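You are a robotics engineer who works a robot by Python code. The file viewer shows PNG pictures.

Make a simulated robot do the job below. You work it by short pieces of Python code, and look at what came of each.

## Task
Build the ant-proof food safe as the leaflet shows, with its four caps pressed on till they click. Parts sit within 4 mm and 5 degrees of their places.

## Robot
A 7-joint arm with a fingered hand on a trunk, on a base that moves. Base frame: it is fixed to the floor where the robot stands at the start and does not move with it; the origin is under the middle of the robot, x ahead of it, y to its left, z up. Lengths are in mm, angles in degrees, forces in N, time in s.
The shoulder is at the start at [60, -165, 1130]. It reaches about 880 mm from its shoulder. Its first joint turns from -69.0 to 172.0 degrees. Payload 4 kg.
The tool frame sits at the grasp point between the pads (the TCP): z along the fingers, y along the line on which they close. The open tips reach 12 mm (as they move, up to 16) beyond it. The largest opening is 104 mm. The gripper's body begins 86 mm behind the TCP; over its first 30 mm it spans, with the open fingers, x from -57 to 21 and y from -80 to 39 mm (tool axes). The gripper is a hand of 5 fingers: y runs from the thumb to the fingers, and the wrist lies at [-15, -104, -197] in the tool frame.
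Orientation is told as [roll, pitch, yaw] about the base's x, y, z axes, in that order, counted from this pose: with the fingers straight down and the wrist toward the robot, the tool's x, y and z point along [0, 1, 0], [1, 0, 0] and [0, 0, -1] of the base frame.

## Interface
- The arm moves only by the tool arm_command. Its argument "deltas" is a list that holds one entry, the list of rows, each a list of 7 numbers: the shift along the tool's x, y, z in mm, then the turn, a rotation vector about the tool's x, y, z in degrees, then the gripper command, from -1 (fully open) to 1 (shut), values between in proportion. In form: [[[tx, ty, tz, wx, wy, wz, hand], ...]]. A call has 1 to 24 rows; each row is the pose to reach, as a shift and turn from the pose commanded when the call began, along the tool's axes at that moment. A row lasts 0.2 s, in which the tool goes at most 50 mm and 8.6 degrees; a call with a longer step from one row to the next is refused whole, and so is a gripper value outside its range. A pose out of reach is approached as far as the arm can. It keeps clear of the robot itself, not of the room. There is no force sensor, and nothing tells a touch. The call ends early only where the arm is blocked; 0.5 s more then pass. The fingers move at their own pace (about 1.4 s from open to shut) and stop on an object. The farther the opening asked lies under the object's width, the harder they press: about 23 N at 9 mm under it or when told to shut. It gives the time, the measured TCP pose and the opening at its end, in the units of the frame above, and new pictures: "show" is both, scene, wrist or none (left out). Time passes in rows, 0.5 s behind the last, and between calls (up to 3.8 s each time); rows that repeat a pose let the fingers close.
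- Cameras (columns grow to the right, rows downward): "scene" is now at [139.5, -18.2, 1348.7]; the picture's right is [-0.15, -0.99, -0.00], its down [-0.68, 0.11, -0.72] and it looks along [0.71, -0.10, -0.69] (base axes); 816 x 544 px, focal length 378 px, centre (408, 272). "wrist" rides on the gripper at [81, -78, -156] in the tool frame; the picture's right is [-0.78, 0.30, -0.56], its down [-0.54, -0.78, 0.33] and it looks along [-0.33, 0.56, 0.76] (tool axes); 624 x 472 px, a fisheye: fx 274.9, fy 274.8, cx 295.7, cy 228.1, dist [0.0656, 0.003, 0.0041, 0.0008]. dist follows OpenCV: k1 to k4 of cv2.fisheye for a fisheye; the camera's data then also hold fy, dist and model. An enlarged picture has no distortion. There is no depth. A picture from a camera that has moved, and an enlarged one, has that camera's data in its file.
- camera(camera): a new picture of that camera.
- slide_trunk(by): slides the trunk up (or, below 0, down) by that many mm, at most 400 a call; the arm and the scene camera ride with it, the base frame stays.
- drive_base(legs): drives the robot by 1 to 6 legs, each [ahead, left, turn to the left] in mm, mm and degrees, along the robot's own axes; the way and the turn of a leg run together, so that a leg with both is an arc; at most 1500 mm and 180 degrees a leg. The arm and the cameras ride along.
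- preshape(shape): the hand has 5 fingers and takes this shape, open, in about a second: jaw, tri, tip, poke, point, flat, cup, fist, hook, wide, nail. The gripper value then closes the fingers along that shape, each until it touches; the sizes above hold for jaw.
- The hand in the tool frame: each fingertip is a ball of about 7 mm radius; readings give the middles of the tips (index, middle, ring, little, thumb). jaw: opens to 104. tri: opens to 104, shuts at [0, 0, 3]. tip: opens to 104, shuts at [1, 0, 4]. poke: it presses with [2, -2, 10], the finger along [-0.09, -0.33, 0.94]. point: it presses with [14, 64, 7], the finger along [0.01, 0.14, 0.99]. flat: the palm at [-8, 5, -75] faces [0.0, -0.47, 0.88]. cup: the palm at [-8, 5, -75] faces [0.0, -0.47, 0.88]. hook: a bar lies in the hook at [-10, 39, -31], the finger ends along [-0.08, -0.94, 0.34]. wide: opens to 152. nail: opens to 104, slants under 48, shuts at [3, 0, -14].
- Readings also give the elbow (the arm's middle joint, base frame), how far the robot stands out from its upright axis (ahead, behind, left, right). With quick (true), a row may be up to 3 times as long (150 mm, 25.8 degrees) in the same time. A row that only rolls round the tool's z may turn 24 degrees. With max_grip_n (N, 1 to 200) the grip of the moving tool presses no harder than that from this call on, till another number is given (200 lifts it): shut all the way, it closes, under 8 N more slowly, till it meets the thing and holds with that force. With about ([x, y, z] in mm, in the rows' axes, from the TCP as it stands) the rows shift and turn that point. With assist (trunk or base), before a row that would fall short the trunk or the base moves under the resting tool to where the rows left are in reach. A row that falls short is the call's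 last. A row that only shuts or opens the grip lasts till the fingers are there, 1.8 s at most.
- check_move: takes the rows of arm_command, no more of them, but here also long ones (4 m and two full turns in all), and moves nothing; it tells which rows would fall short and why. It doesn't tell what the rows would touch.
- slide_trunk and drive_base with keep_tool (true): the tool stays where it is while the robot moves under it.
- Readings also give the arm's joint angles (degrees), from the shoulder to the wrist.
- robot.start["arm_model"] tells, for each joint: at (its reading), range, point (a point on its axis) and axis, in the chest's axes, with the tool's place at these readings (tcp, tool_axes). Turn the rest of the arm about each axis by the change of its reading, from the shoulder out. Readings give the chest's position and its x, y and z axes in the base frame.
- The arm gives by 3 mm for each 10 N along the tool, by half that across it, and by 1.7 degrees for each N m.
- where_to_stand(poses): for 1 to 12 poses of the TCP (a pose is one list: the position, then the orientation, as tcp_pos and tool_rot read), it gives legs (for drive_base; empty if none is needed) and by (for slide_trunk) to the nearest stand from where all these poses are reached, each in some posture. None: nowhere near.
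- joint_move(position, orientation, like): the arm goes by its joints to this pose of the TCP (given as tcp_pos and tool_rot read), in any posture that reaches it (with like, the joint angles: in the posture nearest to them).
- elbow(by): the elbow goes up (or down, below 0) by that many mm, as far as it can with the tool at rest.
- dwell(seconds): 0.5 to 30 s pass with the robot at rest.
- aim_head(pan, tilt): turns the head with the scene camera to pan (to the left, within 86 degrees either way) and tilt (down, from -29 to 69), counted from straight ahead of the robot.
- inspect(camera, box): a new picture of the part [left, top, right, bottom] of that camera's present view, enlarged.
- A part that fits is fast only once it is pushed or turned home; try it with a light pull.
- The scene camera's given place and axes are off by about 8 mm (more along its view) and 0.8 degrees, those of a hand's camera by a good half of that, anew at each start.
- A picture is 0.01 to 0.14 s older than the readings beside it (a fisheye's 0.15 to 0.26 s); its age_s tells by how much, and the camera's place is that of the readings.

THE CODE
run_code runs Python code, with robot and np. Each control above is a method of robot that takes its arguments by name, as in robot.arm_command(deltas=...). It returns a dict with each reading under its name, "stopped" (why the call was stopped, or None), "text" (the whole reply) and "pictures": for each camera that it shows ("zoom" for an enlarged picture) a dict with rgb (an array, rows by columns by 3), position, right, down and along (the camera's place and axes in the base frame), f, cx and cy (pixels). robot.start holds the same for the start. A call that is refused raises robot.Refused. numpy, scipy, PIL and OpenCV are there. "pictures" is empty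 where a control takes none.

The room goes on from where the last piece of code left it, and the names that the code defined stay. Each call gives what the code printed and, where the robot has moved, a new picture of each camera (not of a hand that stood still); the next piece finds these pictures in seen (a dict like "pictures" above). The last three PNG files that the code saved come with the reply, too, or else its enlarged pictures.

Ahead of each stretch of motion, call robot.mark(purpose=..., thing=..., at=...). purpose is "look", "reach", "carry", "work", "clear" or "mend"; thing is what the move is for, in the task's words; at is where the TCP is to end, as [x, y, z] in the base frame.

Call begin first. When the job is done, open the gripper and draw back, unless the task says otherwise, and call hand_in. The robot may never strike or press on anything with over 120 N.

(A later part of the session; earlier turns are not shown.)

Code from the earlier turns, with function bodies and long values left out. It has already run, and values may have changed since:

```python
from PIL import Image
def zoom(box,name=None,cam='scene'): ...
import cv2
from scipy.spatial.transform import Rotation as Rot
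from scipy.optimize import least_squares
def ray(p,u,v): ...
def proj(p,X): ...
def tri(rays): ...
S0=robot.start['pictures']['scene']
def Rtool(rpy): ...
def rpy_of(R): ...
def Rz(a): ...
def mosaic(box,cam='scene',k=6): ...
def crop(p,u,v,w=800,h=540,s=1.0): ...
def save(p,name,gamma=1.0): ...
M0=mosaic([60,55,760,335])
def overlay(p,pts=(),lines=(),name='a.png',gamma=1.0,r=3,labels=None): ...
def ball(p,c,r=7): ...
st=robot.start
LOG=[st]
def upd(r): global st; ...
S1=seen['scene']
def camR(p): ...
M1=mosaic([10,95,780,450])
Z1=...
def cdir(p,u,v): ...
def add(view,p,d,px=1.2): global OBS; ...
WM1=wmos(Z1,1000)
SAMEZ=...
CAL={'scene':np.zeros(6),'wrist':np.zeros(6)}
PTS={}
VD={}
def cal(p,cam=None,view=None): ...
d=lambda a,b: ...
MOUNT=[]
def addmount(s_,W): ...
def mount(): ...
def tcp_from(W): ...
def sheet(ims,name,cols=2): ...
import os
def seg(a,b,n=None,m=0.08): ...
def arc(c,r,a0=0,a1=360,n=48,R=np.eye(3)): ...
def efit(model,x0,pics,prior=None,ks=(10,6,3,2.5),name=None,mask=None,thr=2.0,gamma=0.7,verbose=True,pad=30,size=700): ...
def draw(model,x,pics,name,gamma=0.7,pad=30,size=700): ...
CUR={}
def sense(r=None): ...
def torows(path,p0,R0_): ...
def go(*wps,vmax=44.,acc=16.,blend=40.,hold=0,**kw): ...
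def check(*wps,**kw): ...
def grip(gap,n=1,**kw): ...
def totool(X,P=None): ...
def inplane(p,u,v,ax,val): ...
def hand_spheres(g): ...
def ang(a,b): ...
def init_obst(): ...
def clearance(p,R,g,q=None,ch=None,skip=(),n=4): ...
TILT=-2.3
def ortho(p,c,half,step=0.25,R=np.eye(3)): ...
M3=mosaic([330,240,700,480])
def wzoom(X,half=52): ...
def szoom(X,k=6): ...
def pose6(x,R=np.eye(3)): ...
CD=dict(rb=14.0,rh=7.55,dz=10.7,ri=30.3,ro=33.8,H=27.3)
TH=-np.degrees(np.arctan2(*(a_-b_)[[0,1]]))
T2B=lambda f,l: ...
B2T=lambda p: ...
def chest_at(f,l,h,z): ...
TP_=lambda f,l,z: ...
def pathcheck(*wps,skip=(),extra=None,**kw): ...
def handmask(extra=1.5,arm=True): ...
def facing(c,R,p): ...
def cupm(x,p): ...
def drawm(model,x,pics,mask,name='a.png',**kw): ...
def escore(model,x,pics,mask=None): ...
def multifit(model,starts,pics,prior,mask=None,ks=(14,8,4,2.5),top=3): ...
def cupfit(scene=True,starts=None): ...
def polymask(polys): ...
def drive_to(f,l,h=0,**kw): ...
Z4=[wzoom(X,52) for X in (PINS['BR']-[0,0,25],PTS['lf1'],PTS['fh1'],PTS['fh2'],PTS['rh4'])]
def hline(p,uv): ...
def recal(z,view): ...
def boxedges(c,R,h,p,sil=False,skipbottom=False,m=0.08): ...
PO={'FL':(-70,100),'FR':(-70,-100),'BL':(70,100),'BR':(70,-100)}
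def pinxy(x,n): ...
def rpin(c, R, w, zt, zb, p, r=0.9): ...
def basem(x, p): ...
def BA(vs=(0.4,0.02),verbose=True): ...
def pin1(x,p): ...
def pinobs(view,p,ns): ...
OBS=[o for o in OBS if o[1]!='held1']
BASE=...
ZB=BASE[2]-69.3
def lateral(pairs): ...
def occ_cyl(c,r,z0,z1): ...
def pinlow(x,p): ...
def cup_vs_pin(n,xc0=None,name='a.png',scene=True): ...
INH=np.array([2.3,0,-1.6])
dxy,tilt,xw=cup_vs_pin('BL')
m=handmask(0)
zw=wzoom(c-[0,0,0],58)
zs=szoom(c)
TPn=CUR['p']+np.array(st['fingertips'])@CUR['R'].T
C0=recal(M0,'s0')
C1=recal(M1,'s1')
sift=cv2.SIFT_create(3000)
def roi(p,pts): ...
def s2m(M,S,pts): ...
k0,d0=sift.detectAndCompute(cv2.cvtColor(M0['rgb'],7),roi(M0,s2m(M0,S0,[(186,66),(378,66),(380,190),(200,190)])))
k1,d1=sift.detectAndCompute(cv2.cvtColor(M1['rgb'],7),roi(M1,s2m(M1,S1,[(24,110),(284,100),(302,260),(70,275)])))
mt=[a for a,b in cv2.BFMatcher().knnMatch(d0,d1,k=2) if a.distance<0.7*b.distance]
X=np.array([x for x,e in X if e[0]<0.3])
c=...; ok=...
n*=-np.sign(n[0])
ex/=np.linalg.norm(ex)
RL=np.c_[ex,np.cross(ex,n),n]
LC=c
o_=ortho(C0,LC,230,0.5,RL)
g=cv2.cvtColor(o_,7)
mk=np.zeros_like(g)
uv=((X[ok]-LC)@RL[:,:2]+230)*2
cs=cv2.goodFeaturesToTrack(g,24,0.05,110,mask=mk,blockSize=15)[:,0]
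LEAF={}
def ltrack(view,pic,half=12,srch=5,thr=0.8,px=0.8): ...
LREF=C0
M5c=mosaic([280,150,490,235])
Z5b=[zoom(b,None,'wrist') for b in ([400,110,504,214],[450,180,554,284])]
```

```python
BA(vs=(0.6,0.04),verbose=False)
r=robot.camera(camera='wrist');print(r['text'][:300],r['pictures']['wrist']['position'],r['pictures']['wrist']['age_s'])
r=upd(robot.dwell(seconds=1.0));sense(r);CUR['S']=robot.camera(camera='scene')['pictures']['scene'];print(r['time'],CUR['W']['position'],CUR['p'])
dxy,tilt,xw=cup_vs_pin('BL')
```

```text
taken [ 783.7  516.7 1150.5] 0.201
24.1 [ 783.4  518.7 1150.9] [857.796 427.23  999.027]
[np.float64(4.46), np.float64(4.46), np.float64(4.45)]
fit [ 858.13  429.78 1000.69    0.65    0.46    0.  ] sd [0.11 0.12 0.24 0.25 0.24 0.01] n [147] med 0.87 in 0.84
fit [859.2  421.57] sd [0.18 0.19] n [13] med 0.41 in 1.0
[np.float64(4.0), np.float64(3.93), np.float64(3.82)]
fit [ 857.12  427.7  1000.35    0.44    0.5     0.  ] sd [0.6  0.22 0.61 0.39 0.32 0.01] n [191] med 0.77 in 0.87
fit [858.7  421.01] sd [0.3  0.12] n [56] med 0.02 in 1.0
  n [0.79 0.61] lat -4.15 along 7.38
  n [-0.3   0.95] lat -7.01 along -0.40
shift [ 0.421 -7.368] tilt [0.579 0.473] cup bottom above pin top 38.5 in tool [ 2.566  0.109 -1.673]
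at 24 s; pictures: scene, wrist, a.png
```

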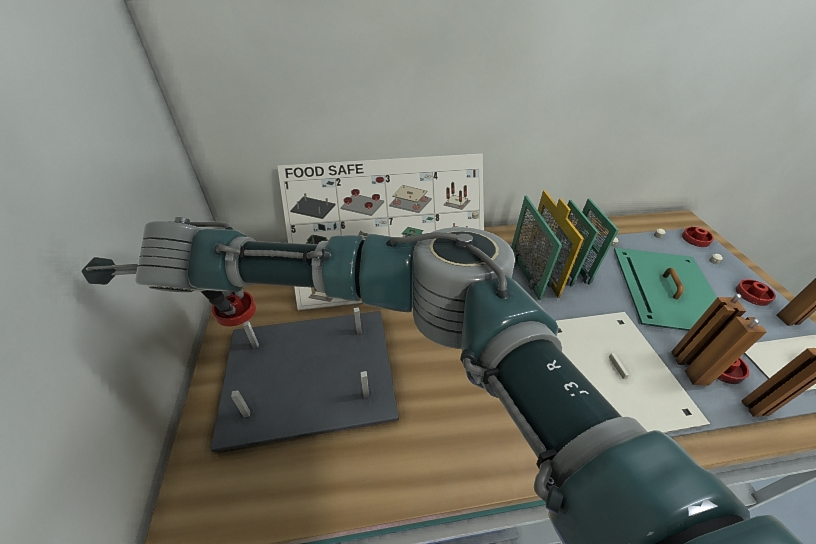

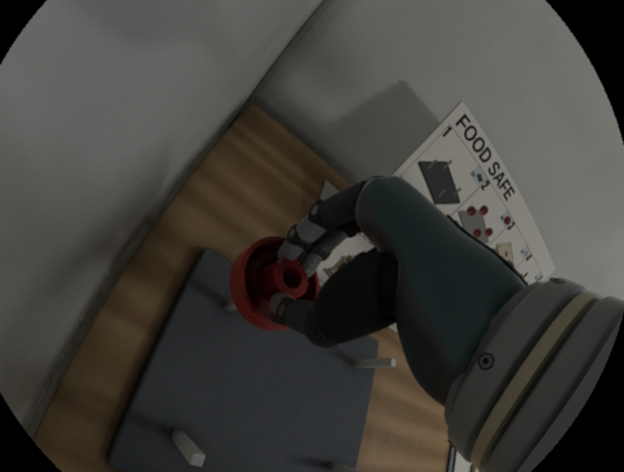

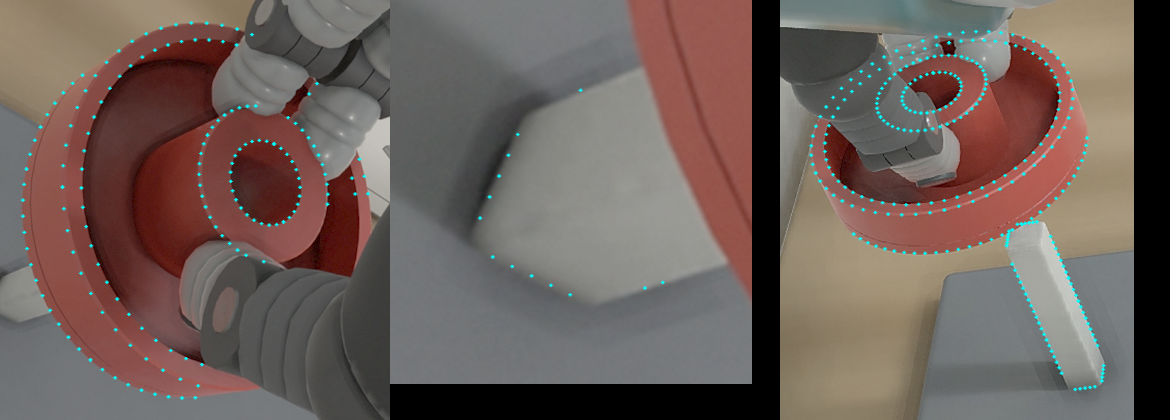

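```python
def rel(dp,rv=(0,0,0),about=None):
    Rr=Rot.from_rotvec(rv,degrees=True).as_matrix();a=CUR['p'] if about is None else np.array(about)
    return a+Rr@(CUR['p']-a)+np.array(dp,float),Rr@CUR['R']
robot.mark(purpose='carry',thing='first red cup',at=[*map(float,pinxy(BASE,'BL')),float(ZB+26)])
go(rel([0.5,-7.6,-33],[-0.55,-0.45,0],xw[:3]-[0,0,27]),vmax=14,acc=8,hold=4)
INH=totool(xw[:3],(np.array([857.796,427.23,999.027]),CUR['R']))
INH=np.array([2.5,0.1,-1.6])
dxy,tilt,xw=cup_vs_pin('BL')
```

```text
rows 8 t 25.7 at [859.28 420.46 966.53] [-0.83 -3.17 -6.54] err [1.18 0.58 0.48] [-0.05 -0.1   0.12] gap 18.8 q [78.2, -5.0, -91.7, 68.9, 39.2, -76.7, 80.3]
[np.float64(4.49), np.float64(4.49), np.float64(4.46)]
fit [859.61 423.16 968.21   0.09  -0.16   0.  ] sd [0.1  0.11 0.23 0.25 0.24 0.01] n [153] med 0.71 in 0.82
fit [860.09 422.18] sd [0.21 0.61] n [8] med 2.48 in 0.5
[np.float64(3.58), np.float64(2.92), np.float64(2.54)]
fit [858.08 420.7  967.19  -0.53  -0.09  -0.  ] sd [0.58 0.21 0.65 0.42 0.39 0.01] n [155] med 0.49 in 0.88
fit [858.73 421.11] sd [0.39 0.16] n [30] med 0.15 in 1.0
  n [0.77 0.64] lat -0.30 along 1.06
  n [-0.3   0.95] lat 0.33 along 0.76
shift [-0.57   0.204] tilt [-0.117 -0.134] cup bottom above pin top 6.0 in tool [ 2.704  0.114 -1.717]
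at 26 s; pictures: scene, wrist, a.png
```

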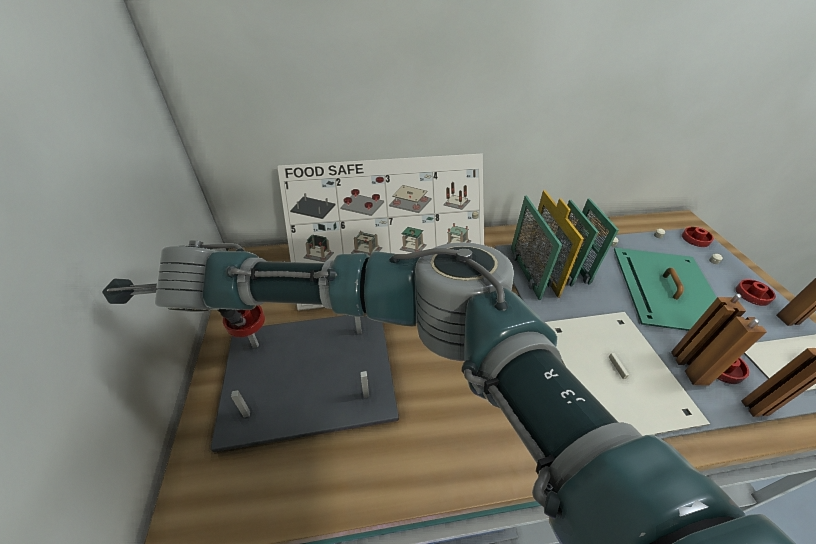

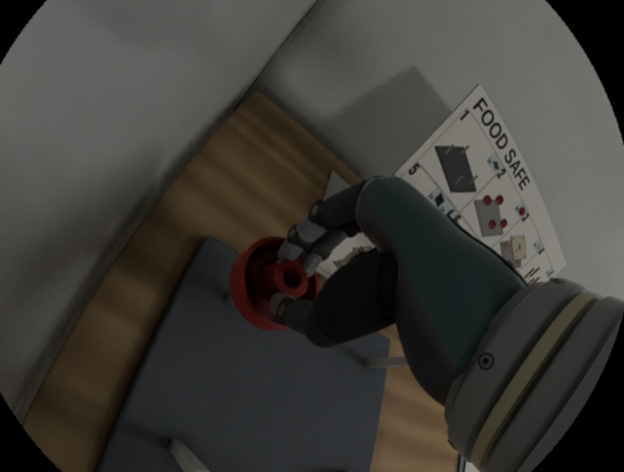

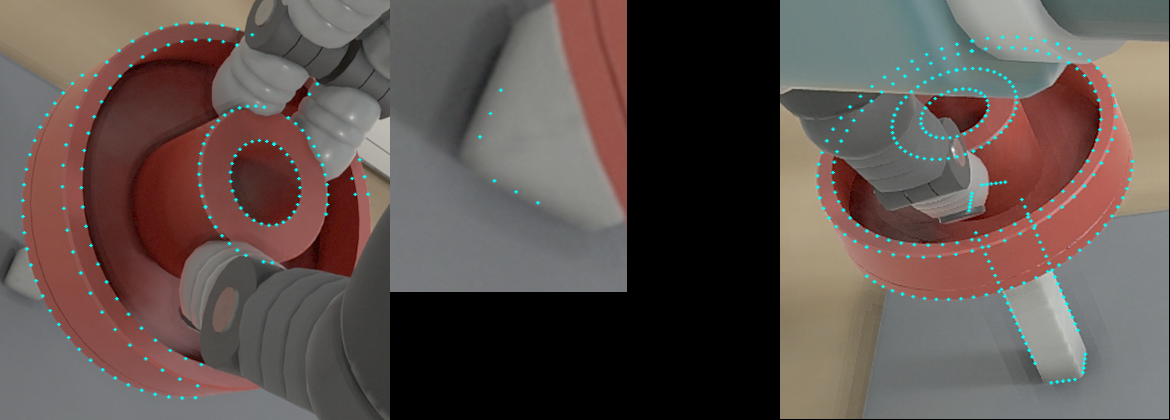

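```python
CUR['var']=0.4;CUR['rvar']=0.005
def fuse(r,pred=None,dist=0,contact=False):
    pics=(r or {}).get('pictures',{})
    W=pics.get('wrist') or robot.camera(camera='wrist')['pictures']['wrist']
    CUR['S']=pics.get('scene') or robot.camera(camera='scene')['pictures']['scene']
    addmount(r,W);CUR['W']=W
    pm,Rm=tcp_from(W);pm=0.7*pm+0.3*np.array(r['tcp_pos']);CUR['pm'],CUR['Rm']=pm,Rm
    if pred is None:CUR.update(p=pm,R=Rm,var=0.35,rvar=0.005,dev=np.zeros(3),rdev=np.zeros(3));return
    p,R=pred;dv=pm-p;dr=Rot.from_matrix(Rm@R.T).as_rotvec(degrees=True);CUR['dev'],CUR['rdev']=dv,dr
    v=CUR['var']+(0.1+0.004*dist)**2;rv=CUR['rvar']+(0.02+0.0007*dist)**2
    k,kr=(0,0) if contact else (v/(v+0.35),rv/(rv+0.005))
    CUR.update(p=p+k*dv,R=Rot.from_rotvec(kr*dr,degrees=True).as_matrix()@R,var=v*(1-k),rvar=rv*(1-kr))
def run(path,quiet=False,contact=False,**kw):
    p0,R0_=CUR['p'],CUR['R'];dist=np.linalg.norm(path[-1][0]-p0)+5*np.degrees(Rot.from_matrix(path[-1][1]@R0_.T).magnitude());bad=False
    for i in range(0,len(path),24):
        part=path[i:i+24];last=i+24>=len(path)
        r=upd(robot.arm_command(deltas=[torows(part,p0,R0_)],show='both' if last else 'none',**kw));p0,R0_=part[-1][:2];CUR['gap']=part[-1][2]
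        if r['stopped'] or 'short' in r['text']:print('STOPPED',r['stopped']);print(r['text']);bad=True;break
    fuse(r,None if bad else path[-1][:2],dist,contact)
    if not quiet:
        print('rows',len(path),'t',r['time'],'at',CUR['p'].round(1),rpy_of(CUR['R']).round(1),'dev',CUR['dev'].round(1),CUR['rdev'].round(2),'gap',r['finger_gap'],'q',np.round(r['joint angles']).astype(int))
    if bad:raise RuntimeError('stopped')
    return r
def moved_with_body(r,S_old):
    S=(r.get('pictures') or {}).get('scene') or robot.camera(camera='scene')['pictures']['scene']
    Rr=camR(S)@camR(S_old).T;return np.array(S['position'])+Rr@(CUR['p']-S_old['position']),Rr@CUR['R']
def drive_to(f,l,h=0,**kw):
    x0,y0,h0=st['robot x, y, heading'];dh=TH+h-h0;S_old=CUR['S']
    if abs(dh)<0.8:dh=0
    v=Rz(-h0-dh/2)@np.r_[T2B(f,l)-[x0,y0],0]
    if dh:v=v*np.radians(dh/2)/np.sin(np.radians(dh/2))
    r=upd(robot.drive_base(legs=[[float(v[0]),float(v[1]),float(dh)]],**kw));fuse(r,None if kw.get('keep_tool') else moved_with_body(r,S_old),200)
    print('t',r['time'],'base',B2T(r['robot x, y, heading']).round(1),round(r['robot x, y, heading'][2]-TH,1),'tcp',CUR['p'].round(1),B2T(CUR['p']).round(1),rpy_of(CUR['R']).round(2),'gap',r['finger_gap'],r['stopped'])
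def trunk(by,keep=False):
    S_old=CUR['S'];r=upd(robot.slide_trunk(by=by,keep_tool=keep));fuse(r,None if keep else moved_with_body(r,S_old),100);print('trunk',r['chest position'],CUR['p'].round(1),r['stopped'])
def rest(s=0.6,contact=False):
    r=upd(robot.dwell(seconds=s));fuse(r,(CUR['p'],CUR['R']),0,contact)
CUR['p']=CUR['p']+[-0.8,-1.2,0]
go(rel([-0.3,0.25,-14]),vmax=5,acc=5,hold=1,contact=True)
c=CUR['p']+CUR['R']@INH;zw=wzoom(c-[0,0,12],58);m=handmask(0)
xw=multifit(cupm,[[*c,0,0,0],[*(c+[1,1,0]),0,0,0],[*(c+[0,0,5]),0,0,0]],[zw],[3,3,3,5,5,.01],m);print(totool(xw[:3],tcp_from(CUR['W'])));drawm(cupm,xw,[zw],m,size=450,gamma=0.55)
```

```text
rows 5 t 26.8 at [858.2 419.5 952.5] [-0.8 -3.2 -6.5] dev [-0.4 -0.6 -0.3] [-0.02 -0.07 -0.05] gap 18.8 q [ 77  -5 -92  68  38 -76  81]
[np.float64(4.45), np.float64(4.44), np.float64(2.38)]
fit [858.28 421.55 953.31   0.17  -0.36   0.  ] sd [0.11 0.12 0.24 0.26 0.24 0.01] n [148] med 0.72 in 0.79
[ 2.698  0.102 -1.633]
at 27 s; pictures: scene, wrist, a.png
```

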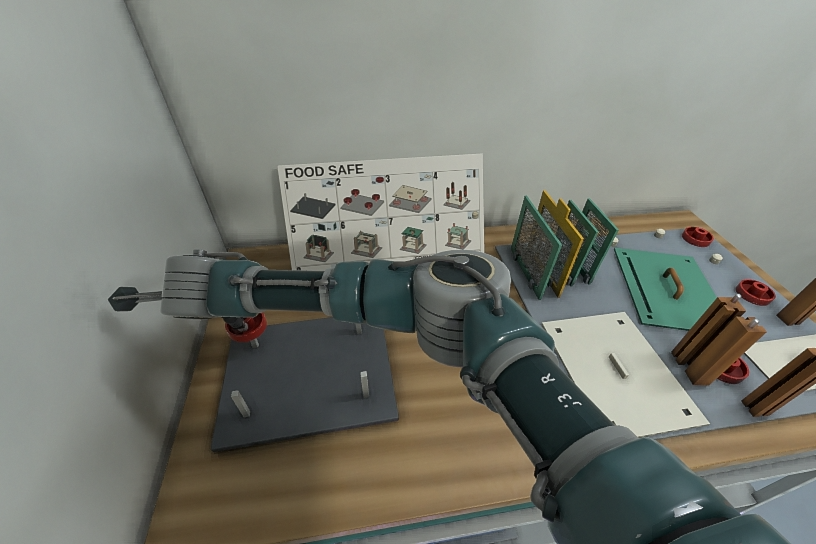

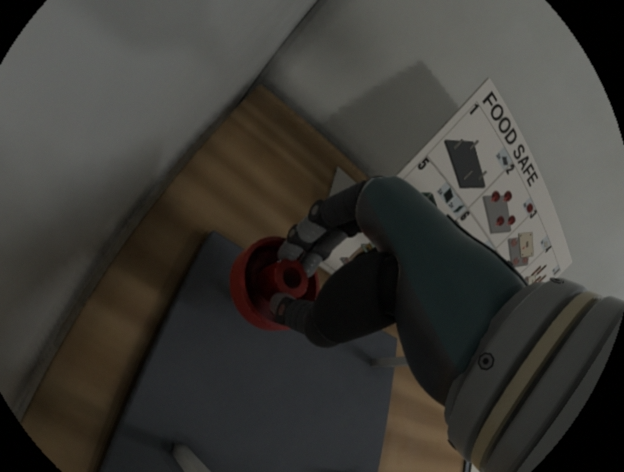

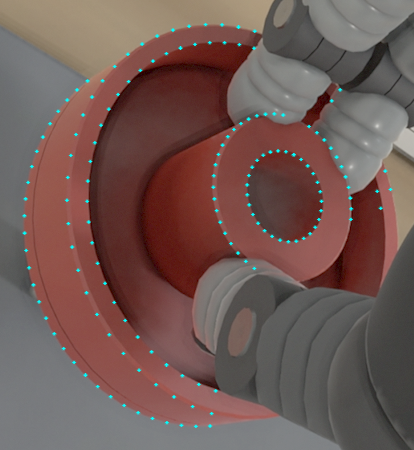

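```python
ZM=np.mean([PTS[n][2] for n in SAMEZ[5] if n in PTS]);POST=init_obst()
go(rel([0,0,ZB+CD['H']-xw[2]-0.3]),vmax=18,acc=8,contact=True)
c=CUR['p']+CUR['R']@INH;zw=wzoom(c-[0,0,12],58);m=handmask(0)
xw=multifit(cupm,[[*c,0,0,0],[*(c+[1,1,0]),0,0,0],[*(c+[0,0,5]),0,0,0]],[zw],[3,3,3,5,5,.01],m);print(totool(xw[:3],tcp_from(CUR['W'])),ZB+CD['H']);drawm(cupm,xw,[zw],m,size=450,gamma=0.55)
for n in('c2','c3','c4'):
    print(n,PTS[n],B2T(PTS[n]))
    for yaw in range(-90,181,15):
        cl=[clearance([*PTS[n][:2],ZM+26+dz],[0,TILT,yaw],35,n=1)[0] for dz in(0,20,40,70,100,130)]
        print('  ',yaw,min(cl))
```

```text
1 [ 574.646 -365.434 1017.578] -16.928419751281353
2 [ 616.469 -372.457 1017.597] -18.73736015901069
3 [ 499.007 -417.095 1017.627] -11.625670746862937
4 [ 635.238 -671.464  858.747] -3.722274055586525
back [ 915.66  -193.955 1016.502] -6.903072604753402 178.68830769068333
door [ 909.366 -236.593  943.471] -5.623300391092837 175.86755318716942
side1 [ 904.376 -286.925 1016.547] -7.066079435011349 118.77690822346726
side2 [ 899.001 -331.52  1016.566] -7.08320617431757 119.08863869843128
rows 6 t 28.3 at [858.2 419.5 891.8] [-0.8 -3.2 -6.5] dev [-1.1 -0.3  0.5] [-0.   -0.11 -0.07] gap 18.8 q [ 70  -7 -93  63  32 -71  81]
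[np.float64(4.07), np.float64(2.61), np.float64(2.58)]
fit [857.45 420.93 894.02   0.64  -0.37  -0.  ] sd [0.13 0.14 0.34 0.31 0.24 0.01] n [129] med 0.54 in 0.77
[ 2.476  0.294 -1.265] 892.9199857882604
c2 [ 578.715 -432.077  885.985] [ 626.476 -359.346]
   -90 (-43.0, 'post1', 'h[-15, -62, -140]')
   -75 (-32.8, 'post1', 'h[-15, -62, -140]')
   -60 (-18.4, 'post1', 'h[-15, -62, -140]')
   -45 (-31.9, 'post3', 'h[-15, -62, -140]')
   -30 (-43.0, 'post3', 'h[-15, -62, -140]')
   -15 (-43.0, 'post3', 'h[-15, -62, -140]')
   0 (-30.7, 'post3', 'h[-15, -62, -140]')
   15 (-13.0, 'post3', 'h[-15, -62, -140]')
   30 (4.2, 'post3', 'h[55, -84, -166]')
   45 (3.9, 'post2', 'h[9, 43, -31]')
   60 (1.8, 'post1', 'h[9, 43, -31]')
   75 (-2.1, 'post1', 'h[9, 43, -31]')
   90 (-3.9, 'post1', 'h[-9, 46, -31]')
   105 (-3.4, 'post1', 'h[-9, 46, -31]')
   120 (-3.2, 'post2', 'h[-45, 18, -72]')
   135 (-6.4, 'post2', 'h[-45, 18, -72]')
   150 (-9.2, 'post1', 'h[-45, 18, -72]')
   165 (-9.9, 'post1', 'h[-45, 18, -72]')
   180 (-13.9, 'post2', 'h[-39, -35, -104]')
c3 [ 714.059 -667.066  886.006] [ 789.097 -576.353]
   -90 (6.3, 'post4', 'h[-39, -10, -98]')
   -75 (4.0, 'post4', 'h[-39, -10, -98]')
   -60 (-7.3, 'post4', 'h[-39, -35, -104]')
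   -45 (-15.1, 'post4', 'h[-15, -62, -140]')
   -30 (-32.0, 'post4', 'h[-15, -62, -140]')
   -15 (-43.0, 'post4', 'h[-15, -62, -140]')
   0 (-43.0, 'post4', 'h[-15, -62, -140]')
   15 (-30.9, 'post4', 'h[-15, -62, -140]')
   30 (-13.2, 'post4', 'h[-15, -62, -140]')
   45 (4.0, 'post4', 'h[-15, -62, -140]')
   60 (9.2, 'post4', 'h[84, -84, -164]')
   75 (27.4, 'post4', 'h[84, -84, -164]')
   90 (41.8, 'post4', 'h[11, 30, -70]')
   105 (34.3, 'post4', 'h[11, 30, -70]')
   120 (27.7, 'post4', 'h[11, 30, -70]')
   135 (21.8, 'post4', 'h[9, 43, -31]')
   150 (14.2, 'post4', 'h[9, 43, -31]')
   165 (12.4, 'post4', 'h[9, 43, -31]')
   180 (9.9, 'post4', 'h[-9, 46, -31]')
c4 [ 914.831 -704.808  886.006] [ 992.952 -589.676]
   -90 (52.5, 'wallB', 'h[84, -84, -164]')
   -75 (80.9, 'wallB', 'h[84, -84, -164]')
   -60 (106.4, 'wallB', 'h[9, 43, -31]')
   -45 (100.4, 'wallB', 'h[9, 43, -31]')
   -30 (96.9, 'wallB', 'h[9, 43, -31]')
   -15 (95.8, 'wallB', 'h[-9, 46, -31]')
   0 (93.3, 'wallB', 'h[-9, 46, -31]')
   15 (93.9, 'wallB', 'h[-9, 46, -31]')
   30 (95.0, 'wallB', 'h[-45, 18, -72]')
   45 (89.3, 'wallB', 'h[-45, 18, -72]')
   60 (86.7, 'wallB', 'h[-45, 18, -72]')
   75 (87.4, 'wallB', 'h[-45, 18, -72]')
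   90 (60.7, 'wallB', 'h[-15, -104, -197]')
   105 (33.4, 'wallB', 'h[-15, -104, -197]')
   120 (9.9, 'wallB', 'h[-15, -104, -197]')
   135 (-8.2, 'wallB', 'h[-15, -104, -197]')
   150 (-19.7, 'wallB', 'h[-15, -104, -197]')
   165 (-23.8, 'wallB', 'h[-15, -104, -197]')
   180 (-20.2, 'wallB', 'h[-15, -104, -197]')
at 28 s; pictures: scene, wrist, a.png
```

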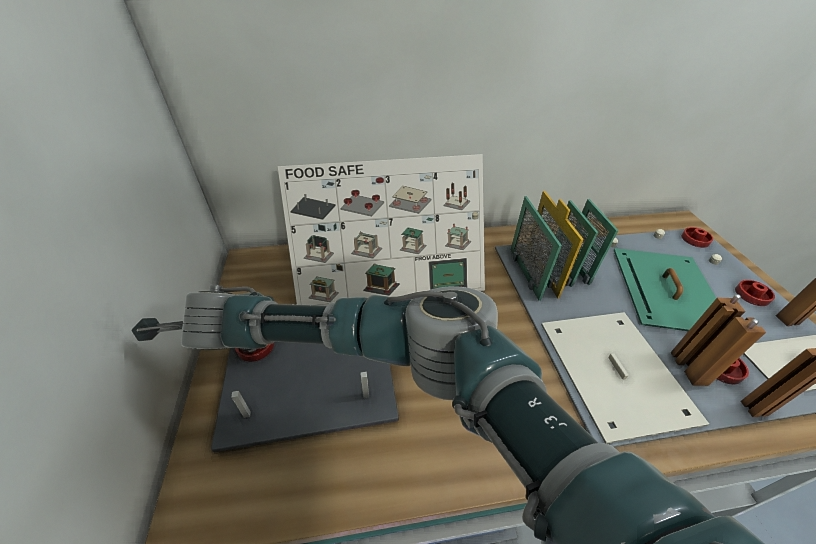

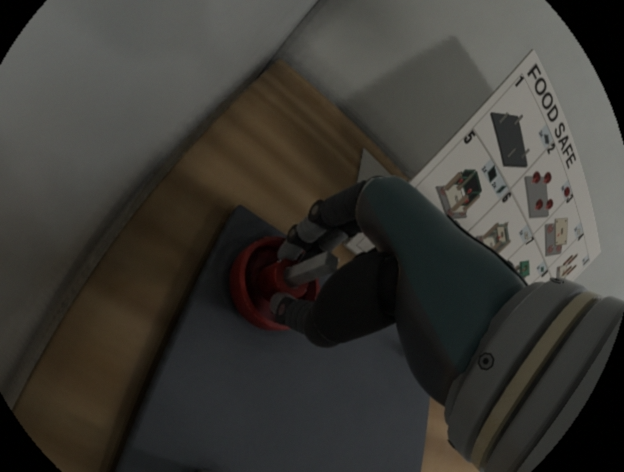

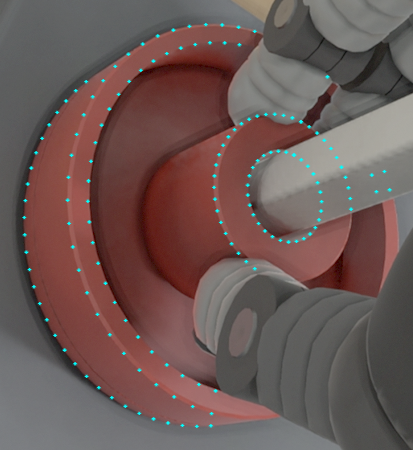

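```python
c2=PTS['c2']
def grasp_pose(c,rpy,depth=5.5):
    """TCP such that the shallowest of the three tips lies `depth` under c's top and the tips' middle is on its axis"""
    R=Rtool(rpy);T=np.array([[9,18,4.3],[-9,18,4.3],[0,-19,2.9]])@R.T
    mid=(T[0]+T[1])/4+T[2]/2;z=T[:,2].max()
    return np.array([c[0]-mid[0],c[1]-mid[1],c[2]-depth-z]),R,T[:,2]-z
res=[]
for yaw in range(20,135,5):
    for pi in(-2.3,-6,-9,-12):
        for ro in(-10,-5,0,5,10):
            p,R,dz=grasp_pose(c2,[ro,pi,yaw],4.5)
            cl=min(clearance(p+[0,0,h],R,34,n=1)[0] for h in(0,15))
            res.append((cl[0],yaw,pi,ro,cl[1:],dz.round(1)))
for pi in(-2.3,-6,-9,-12):
    for ro in(-10,-5,0,5,10):
        print(max([r for r in res if r[2]==pi and r[3]==ro],key=lambda r:r[0]))
```

```text
(6.6, 120, -2.3, -10, ('post1', 'h[-9, 46, -31]'), array([-3.1,  0. , -1.7]))
(3.1, 40, -2.3, -5, ('post3', 'h[-15, -62, -140]'), array([-1.6,  0. , -0.9]))
(6.2, 35, -2.3, 0, ('post2', 'h[9, 42, -31]'), array([ 0. ,  0. , -0.1]))
(5.2, 45, -2.3, 5, ('post2', 'h[9, 42, -31]'), array([ 0. , -1.6, -0.9]))
(8.1, 40, -2.3, 10, ('post2', 'h[9, 42, -31]'), array([ 0. , -3.1, -1.7]))
(9.5, 125, -6, -10, ('post1', 'h[-27, 25, -30]'), array([-3.1,  0. , -4.1]))
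(5.3, 40, -6, -5, ('post2', 'h[9, 42, -31]'), array([-1.6,  0. , -3.3]))
(8.2, 35, -6, 0, ('post2', 'h[9, 42, -31]'), array([ 0. ,  0. , -2.5]))
(8.5, 40, -6, 5, ('post3', 'h[84, -84, -164]'), array([ 0. , -1.6, -3.3]))
(10.2, 40, -6, 10, ('post2', 'h[9, 42, -31]'), array([ 0. , -3.1, -4.1]))
(11.2, 125, -9, -10, ('post1', 'h[-27, 25, -30]'), array([-3.1,  0. , -6. ]))
(7.5, 120, -9, -5, ('post1', 'h[-9, 46, -31]'), array([-1.5,  0. , -5.2]))
(9.9, 35, -9, 0, ('post2', 'h[9, 42, -31]'), array([ 0. ,  0. , -4.4]))
(11.6, 35, -9, 5, ('post3', 'h[84, -84, -164]'), array([ 0. , -1.5, -5.2]))
(12.1, 40, -9, 10, ('post2', 'h[9, 42, -31]'), array([ 0. , -3.1, -6. ]))
(13.1, 125, -12, -10, ('post1', 'h[-27, 25, -30]'), array([-3.1,  0. , -7.9]))
(9.0, 120, -12, -5, ('post1', 'h[-9, 46, -31]'), array([-1.5,  0. , -7.1]))
(11.7, 35, -12, 0, ('post2', 'h[9, 42, -31]'), array([ 0. ,  0. , -6.3]))
(15.1, 30, -12, 5, ('post2', 'h[9, 42, -31]'), array([ 0. , -1.5, -7.1]))
(15.5, 35, -12, 10, ('post2', 'h[9, 42, -31]'), array([ 0. , -3.1, -7.9]))
at 28 s; pictures: none, as the robot has not moved
```

```python
RP2=[5,-7,37];G2,R2,dz=grasp_pose(c2,RP2,4.5);print(G2,dz)
best=[]
for dx in range(-30,61,10):
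    for dy in range(-70,11,10):
        top=G2+[dx,dy,185];cl=min(clearance(G2+[0,0,14]+(top-G2-[0,0,14])*t,R2,34,n=1)[0] for t in np.linspace(0.1,1,10));best.append((cl[0],-np.hypot(dx,dy),dx,dy,cl[1:]))
print(sorted(best)[-4:],clearance(G2,R2,34,n=3))
_,_,dx,dy,_=sorted(best)[-1];HOV2=G2+[dx,dy,200]
robot.mark(purpose='clear',thing='first red cup',at=[float(CUR['p'][0]),float(CUR['p'][1]),970])
grip(34,contact=True)
lnext=0;shift=np.r_[T2B(B2T(st['robot x, y, heading'])[0]-188,B2T(st['robot x, y, heading'])[1]-lnext),0]
wps=[(CUR['p']+[0,0,85],None,None,30),(TP_(730,330,1060),[1,-4,5]),(HOV2+shift,R2)]
pathcheck(*wps,blend=25)
robot.mark(purpose='reach',thing='second red cup',at=[*map(float,HOV2)])
go(*wps,blend=25)
drive_to(188,lnext+6)
```

```text
[ 578.951 -432.292  882.764] [ 0.    -1.557 -3.903]
[(16.7, np.float64(-67.08203932499369), -30, -60, ('post2', 'h[9, 42, -31]')), (17.0, np.float64(-70.71067811865476), -10, -70, ('post2', 'h[9, 42, -31]')), (17.3, np.float64(-72.80109889280519), -20, -70, ('post2', 'h[9, 42, -31]')), (17.6, np.float64(-76.15773105863909), -30, -70, ('post2', 'h[9, 42, -31]'))] [(8.2, 'post3', 'h[84, -84, -164]'), (10.0, 'post2', 'h[9, 42, -31]'), (19.1, 'post1', 'h[9, 34, -6]')]
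rows 1 t 29.8 at [858.2 419.5 891.8] [-0.8 -3.2 -6.5] dev [-0.9  0.6 -0.7] [ 0.01  0.02 -0.06] gap 33.6 q [ 70  -7 -93  62  32 -71  81]
[(17.6, 'wallL', 'h[84, -84, -164]', 0), (61.1, 'leaflet', 'h[-9, 46, -31]', 4), (144.5, 'post1', 'h[0, -37, -18]', 20), (153.7, 'post2', 'h[-40, 0, -45]', 20)]
21 rows: every row is in reach
fingertips at the last pose, as now bent (base frame): [[599.0, -159.0, 1081.0], [610.0, -173.0, 1080.0], [591.0, -214.0, 1136.0], [599.0, -223.0, 1140.0], [566.0, -195.0, 1076.0]]
rows 21 t 34.5 at [ 584.3 -180.4 1079.7] [ 5.1 -7.3 36.9] dev [-2.6  0.  -3.1] [ 0.28 -0.12 -0.09] gap 31.8 q [ 75  99 -77  97 130 -64 -55]
t 37.5 base [188.3   4.1] -0.2 tcp [ 545.9 -497.2 1080.5] [ 601.8 -427.9] [ 5.07 -7.21 36.74] gap 31.8 None
at 37 s; pictures: scene, wrist
```

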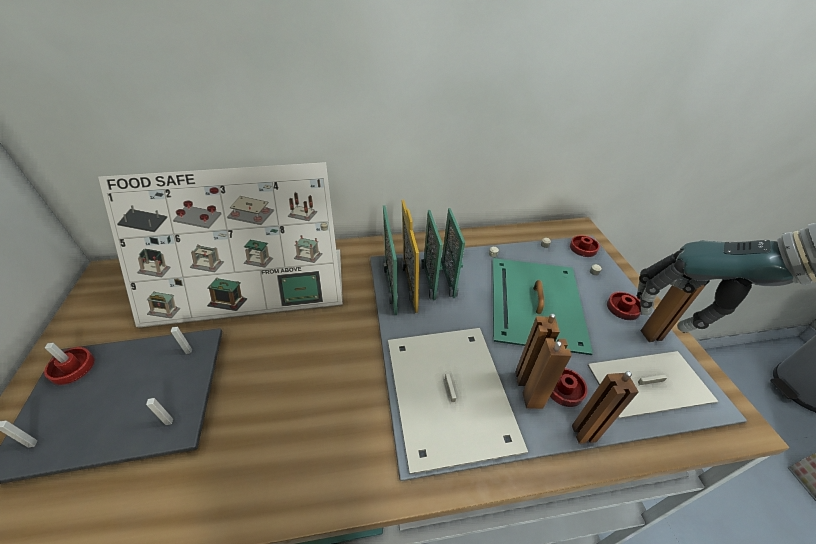

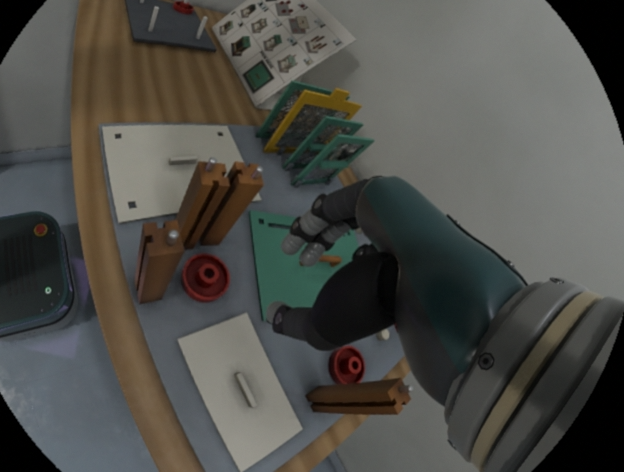

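```python
zh=cal(zoom([620,200,816,340]),'scene');S=hand_spheres(32);Cn=CUR['p']+S[:,:3]@CUR['R'].T
overlay(zh,lines=[ball(zh,c,r) for c,r in zip(Cn,S[:,3])],name='a.png',gamma=0.6)
zw=wzoom(c2-[0,0,8],40);x=efit(cupm,[*c2,0,0,0],[zw],prior=[5,5,.1,.01,.01,.01],name='b.png',size=300);print(c2)
x=efit(cupm,[*c2,0,0,0],[recal(M1,'s1'),recal(M3,'s3'),recal(WM1,'w1'),szoom(c2)],prior=[5,5,.1,.01,.01,.01],ks=(4,2.5))
check((G2+[0,0,14],R2,33),(G2,));print(st['elbow'],st['fingertips'])
```

```text
fit [ 578.53 -431.55  885.99    0.      0.     -0.  ] sd [0.09 0.14 0.1  0.01 0.01 0.01] n [83] med 1.37 in 0.6
[ 578.715 -432.077  885.985]
fit [ 578.47 -432.08  885.96    0.      0.     -0.  ] sd [0.05 0.06 0.09 0.01 0.01 0.01] n [189, 187, 194, 178] med 0.46 in 0.87
8 rows: every row is in reach
fingertips at the last pose, as now bent (base frame): [[593.0, -411.0, 883.0], [604.0, -425.0, 882.0], [586.0, -464.0, 936.0], [592.0, -474.0, 940.0], [559.0, -447.0, 877.0]]
[146.9, -522.3, 1273.8] [[8.3, 23.9, 4.0], [-8.8, 23.7, 4.1], [-25.4, -6.7, -56.3], [-36.4, -7.8, -61.8], [-0.1, -24.9, 3.1]]
at 37 s; pictures: scene, wrist, a.png, b.png
```

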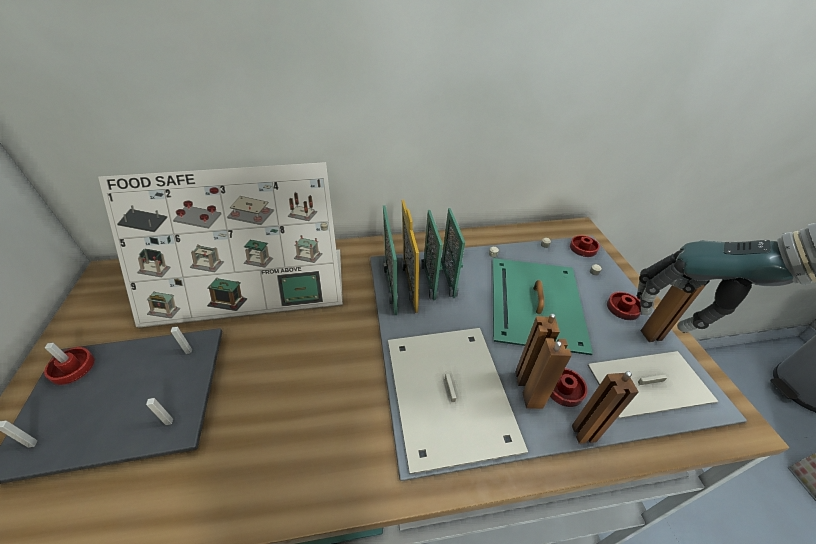

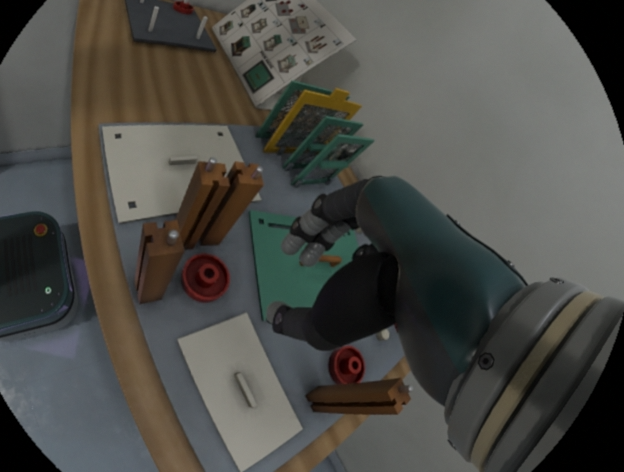

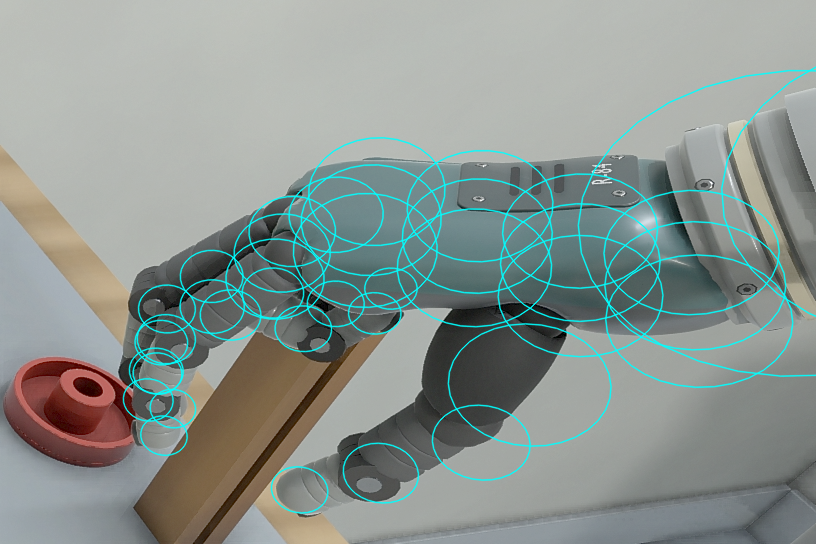

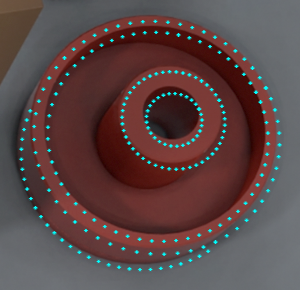

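```python
print('mid PIP',inplane(zh,153,307,0,-1),'idx PIP',inplane(zh,190,352,0,17),'idx DIP',inplane(zh,157,405,0,16),'mid DIP',inplane(zh,133,372,0,-2),'mid MCP',inplane(zh,300,192,0,-4),'ring',inplane(zh,318,345,0,-18),'thumb IP',inplane(zh,370,485,0,10))
def hand_spheres(g):
    h=g/2;S=[]
    for x,e,ez in((9,0,0),(-9,10,-2)):
        S+=[(x,h+6,4,7),(x,h+17.5+e/4,-6,7.5),(x,(h+17.5+g/4+34+e*1.25)/2,-18,8),(x,g/4+34+e,-31+ez,8.5),(x,g/8+34+e*0.7,-52,9),(x+2,30+e*0.3,-70+ez*2,13)]
    S+=[(-27,25,-30,9),(-27,5,-38,8),(-40,17,-38,9),(-40,0,-45,8),(-28,28,-68,12),(-45,18,-72,13),(-25,-7,-56,7),(-36,-8,-61,7)]
    S+=[(0,-h-7,3,8),(0,-h-20+max(0,g-40)*0.25,-18,10),(0,-42-g/12,-45,13),(0,-40,-66,19)]
    for x in(3,-18,-39):
        S+=[(x,15,-88,18),(x,-10,-98,18),(x,-35,-104,18),(x,-60,-112,19)]
    S+=[(-15,-62,-140,43),(-15,-80,-165,42),(-15,-104,-197,58),(84,-84,-164,22),(55,-84,-166,11),(35,-84,-166,11)]
    return np.array(S,float)
c2=np.r_[x[:2],c2[2]]
for rp in([5,-7,37],[5,-7,32],[5,-9,32],[3,-9,30],[8,-9,32],[3,-7,34]):
    G,R,dz=grasp_pose(c2,rp,4.5);print(rp,clearance(G,R,33,n=3))
```

```text
mid PIP [ -1.     49.837 -33.815] idx PIP [ 17.     35.073 -35.587] idx DIP [ 16.     31.453 -10.363] mid DIP [-2.    40.888 -6.127] mid MCP [ -4.     38.242 -93.088] ring [-18.      0.064 -39.901] thumb IP [ 10.    -33.547 -18.203]
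[5, -7, 37] [(8.5, 'post3', 'h[84, -84, -164]'), (10.3, 'post2', 'h[9, 42, -31]'), (19.0, 'post1', 'h[9, 34, -6]')]
[5, -7, 32] [(6.6, 'post3', 'h[84, -84, -164]'), (11.9, 'post2', 'h[9, 42, -31]'), (21.2, 'post1', 'h[11, 30, -70]')]
[5, -9, 32] [(10.7, 'post3', 'h[84, -84, -164]'), (13.0, 'post2', 'h[9, 42, -31]'), (21.8, 'post1', 'h[9, 34, -6]')]
[3, -9, 30] [(12.8, 'post2', 'h[9, 42, -31]'), (13.8, 'post3', 'h[84, -84, -164]'), (20.1, 'post1', 'h[11, 30, -70]')]
[8, -9, 32] [(8.7, 'post3', 'h[84, -84, -164]'), (14.2, 'post2', 'h[9, 42, -31]'), (22.4, 'post1', 'h[9, 34, -6]')]
[3, -7, 34] [(9.3, 'post3', 'h[84, -84, -164]'), (10.5, 'post2', 'h[9, 42, -31]'), (18.0, 'post1', 'h[11, 30, -70]')]
at 37 s; pictures: none, as the robot has not moved
```

```python
def wcal(half,X):
    """wrist enlargement posed by the filtered tool pose"""
    z=wzoom(X,half);t,Rm=mount();R=CUR['R']@Rm;o=CUR['p']+CUR['R']@t
    return cal(dict(z,cal=False,position=o,right=R[:,0],down=R[:,1],along=R[:,2]),'wrist')
def see_cup(c,name='a.png'):
    zw=wcal(56,c-[0,0,10]);m=handmask(0)
    x=multifit(cupm,[[*(c+d_),0,0,0] for d_ in([0,0,0],[1.5,0,0],[-1.5,0,0],[0,1.5,0],[0,-1.5,0])],[zw],[4,4,1,.01,.01,.01],m,ks=(10,5,2.5));drawm(cupm,x,[zw],m,name,size=360,gamma=0.55);print('seen-known',x[:3]-c);return x[:3]
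RP2=[3,-8,32];G2,R2,dz=grasp_pose(c2,RP2,4.5)
wps=[(G2+[-4,-14,50],R2,34),(G2+[0,0,16],)];pathcheck(*wps)
robot.mark(purpose='reach',thing='second red cup',at=[*map(float,G2)])
go(*wps,vmax=32,hold=2);print(st['elbow'],clearance(CUR['p'],CUR['R'],33,st['joint angles'],n=4))
cs=see_cup(c2)
```

```text
[(11.4, 'post2', 'h[9, 42, -31]', 7), (16.2, 'post3', 'h[84, -84, -164]', 7), (19.1, 'post1', 'h[11, 30, -70]', 7), (134.0, 'post4', 'h[-39, -60, -112]', 3)]
8 rows: every row is in reach
fingertips at the last pose, as now bent (base frame): [[594.0, -412.0, 899.0], [604.0, -427.0, 898.0], [581.0, -464.0, 953.0], [586.0, -474.0, 957.0], [558.0, -445.0, 893.0]]
rows 10 t 40.2 at [ 579.2 -433.   899.5] [ 3.2 -8.1 31.8] dev [ 0.8 -1.   1. ] [ 0.24 -0.02 -0.18] gap 31.8 q [ 61  89 -92 101 132 -27 -63]
[203.2, -527.6, 1245.8] [(12.3, 'post2', 'h[9, 42, -31]'), (16.0, 'post3', 'h[84, -84, -164]'), (20.3, 'post1', 'h[11, 30, -70]'), (138.8, 'post4', 'h[-15, -104, -197]')]
[np.float64(1.3), np.float64(1.13), np.float64(1.1), np.float64(1.07), np.float64(1.05)]
fit [ 580.71 -431.74  886.16    0.     -0.      0.  ] sd [0.44 0.29 0.63 0.01 0.01 0.01] n [27] med 1.42 in 0.52
seen-known [2.235 0.342 0.175]
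at 40 s; pictures: scene, wrist, a.png
```

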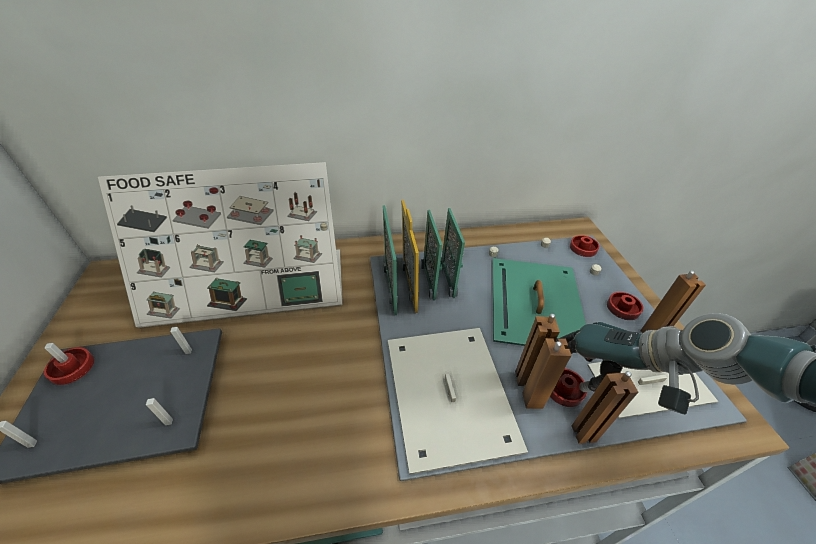

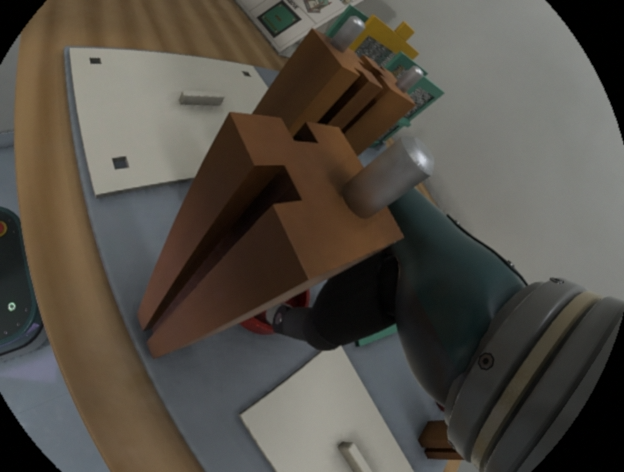

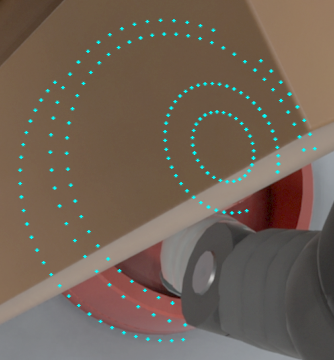

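```python
c3p,y3=POST[3];Rp=Rz(y3)
print('post3 top corners in tool at grasp',[totool(np.r_[c3p[:2],1017.6]+Rp@[a,b,0],(G2,R2)).round(0) for a in(-15,15) for b in(-15,15)],totool(np.r_[c3p[:2],1034]+Rp@[5,-5,0],(G2,R2)))
zs=szoom([540,-450,960],5);save(zs,'a.png',0.7)
zp=wcal(110,np.r_[c3p[:2],1020])
PD=dict(w=15,gw=3.5,gd=7,go=0,po=5,pr=4,ph=16,H=159)
def profile(w,gw,gd,go):
    # grooves on -x and +y faces; pin toward (+x,-y)
    return np.array([(-w,-w),(w,-w),(w,w),(go+gw,w),(go+gw,w-gd),(go-gw,w-gd),(go-gw,w),(-w,w),(-w,-go+gw),(-w+gd,-go+gw),(-w+gd,-go-gw),(-w,-go-gw),(-w,-w)],float)
def cylsil(c,R,r,z0,z1,p,n=8):
    v=R.T@(p['position']-c);L=np.hypot(v[0],v[1]);a=np.arctan2(v[1],v[0]);b=np.arccos(min(r/L,1))
    return [seg(c+R@[r*np.cos(a+s*b),r*np.sin(a+s*b),z0],c+R@[r*np.cos(a+s*b),r*np.sin(a+s*b),z1],n=n) for s in(1,-1)]
def postdim(x,p):
    c=np.array(x[:3]);R=Rz(x[3]);P=c+np.c_[profile(*x[4:8]),np.zeros(13)]@R.T
    L=[seg(P[i],P[i+1],n=6,m=0.15) for i in range(12)]
    pc=c+R@[x[8],-x[8],0];fa=facing(pc,R,p)
    return L+cylsil(pc,R,x[9],2,12,p)+[arc(pc,x[9],fa-70,fa+70,12,R)]
pics=[zp,recal(M1,'s1'),recal(M3,'s3'),zs]
x=efit(postdim,[*c3p[:2],1017.6,y3,15,3.5,7,0,5,4],pics[1:],ks=(6,4,2.5))
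x=efit(postdim,x,pics,ks=(20,10,5,2.5),name='b.png',size=500)
```

```text
post3 top corners in tool at grasp [array([  62.,  -61., -142.]), array([  84.,  -41., -138.]), array([  41.,  -40., -140.]), array([  63.,  -19., -136.])] [  56.143  -37.649 -155.287]
fit [ 499.   -416.93 1018.12  -11.36   14.93    3.41    5.97    0.02    5.03    3.99] sd [0.16 0.28 0.33 0.2  0.06 0.06 0.11 0.08 0.12 0.06] n [99, 100, 100] med 0.24 in 0.98
fit [ 498.56 -416.14 1019.12  -11.43   14.89    3.4     5.97    0.06    5.05    3.99] sd [0.08 0.1  0.08 0.21 0.06 0.06 0.11 0.08 0.1  0.06] n [22, 99, 100, 100] med 0.37 in 0.97
at 40 s; pictures: a.png, b.png
```

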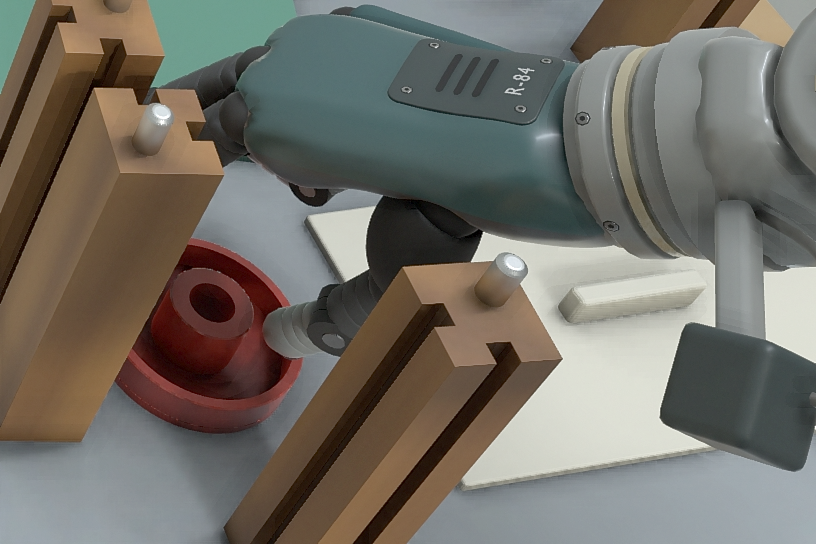

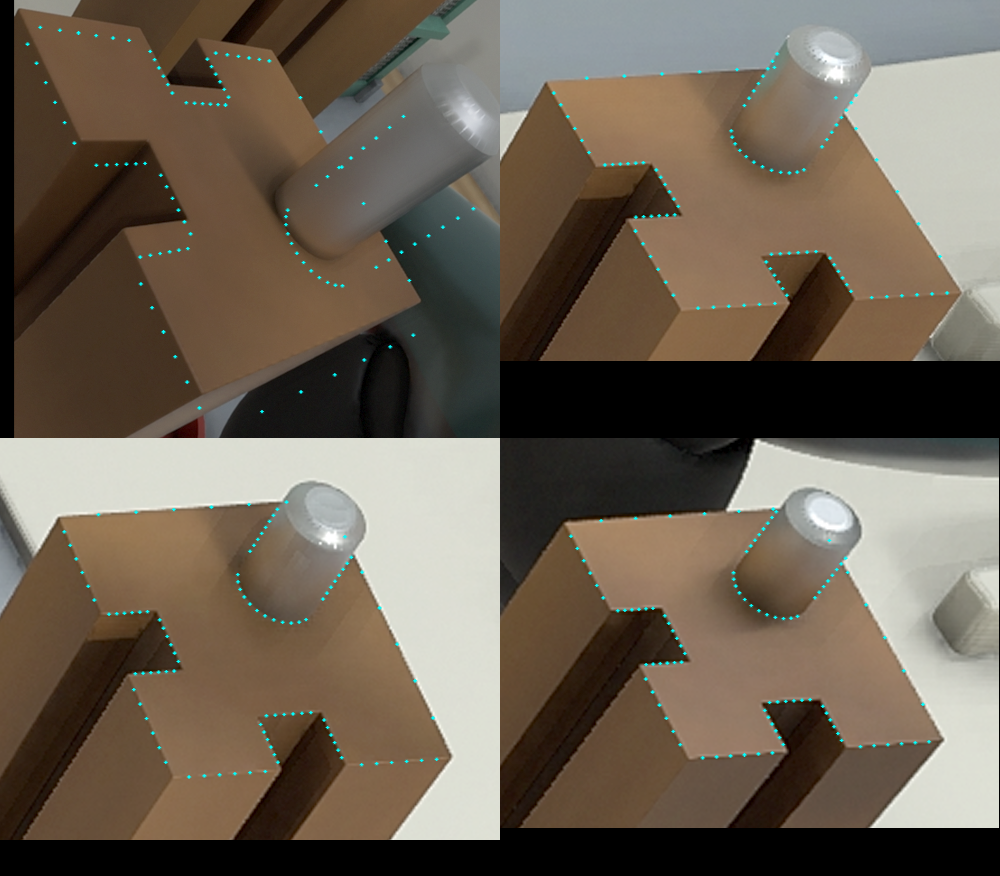

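```python
PD.update(gw=3.4,gd=6,H=159.4)
def pnp(obs,name=None):
    """obs: list of (pic,(u,v),world point); returns the true tool pose"""
    t,Rm=mount();Rc=Rot.from_rotvec(CAL['wrist'][3:],degrees=True).as_matrix()
    D=np.array([cdir(p,*uv) for p,uv,X in obs]);X=np.array([o[2] for o in obs])
    def f(x):
        R=Rot.from_rotvec(x[3:],degrees=True).as_matrix()@CUR['R'];o=CUR['p']+x[:3]+R@(t+Rm@CAL['wrist'][:3]);C=(X-o)@(R@Rm@Rc);L=np.linalg.norm(C,axis=1)
        return np.r_[(np.cross(C/L[:,None],D)/np.hypot(0.001,0.2/L)[:,None]).ravel(),x[:3]/3,x[3:]/0.1]
    s=least_squares(f,np.zeros(6),loss='soft_l1');print('pnp',s.x.round(2),'rms',np.sqrt((s.fun**2).mean()).round(2));return s.x
x3=efit(postdim,[*c3p[:2],1017.8,y3,15,3.4,6,0,5,4],pics[1:],prior=[3,3,.2,2,.01,.01,.01,.01,.01,.01],ks=(6,4,2.5))
zp2=wcal(110,np.r_[c3p[:2],1020]);save(zp2,'a.png',0.6)
zf=wcal(75,(PTS['fl1']+PTS['fl3'])/2+[-30,0,0]);zsh=wcal(60,PTS['sh1']+[-40,-40,0]);sheet([zf['rgb'],zsh['rgb']],'b.png')
```

```text
fit [ 499.14 -417.18 1017.86  -11.36   15.      3.4     6.     -0.      5.      4.  ] sd [0.09 0.14 0.17 0.2  0.01 0.01 0.01 0.01 0.01 0.01] n [99, 99, 100] med 0.25 in 0.99
at 40 s; pictures: a.png, b.png
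```

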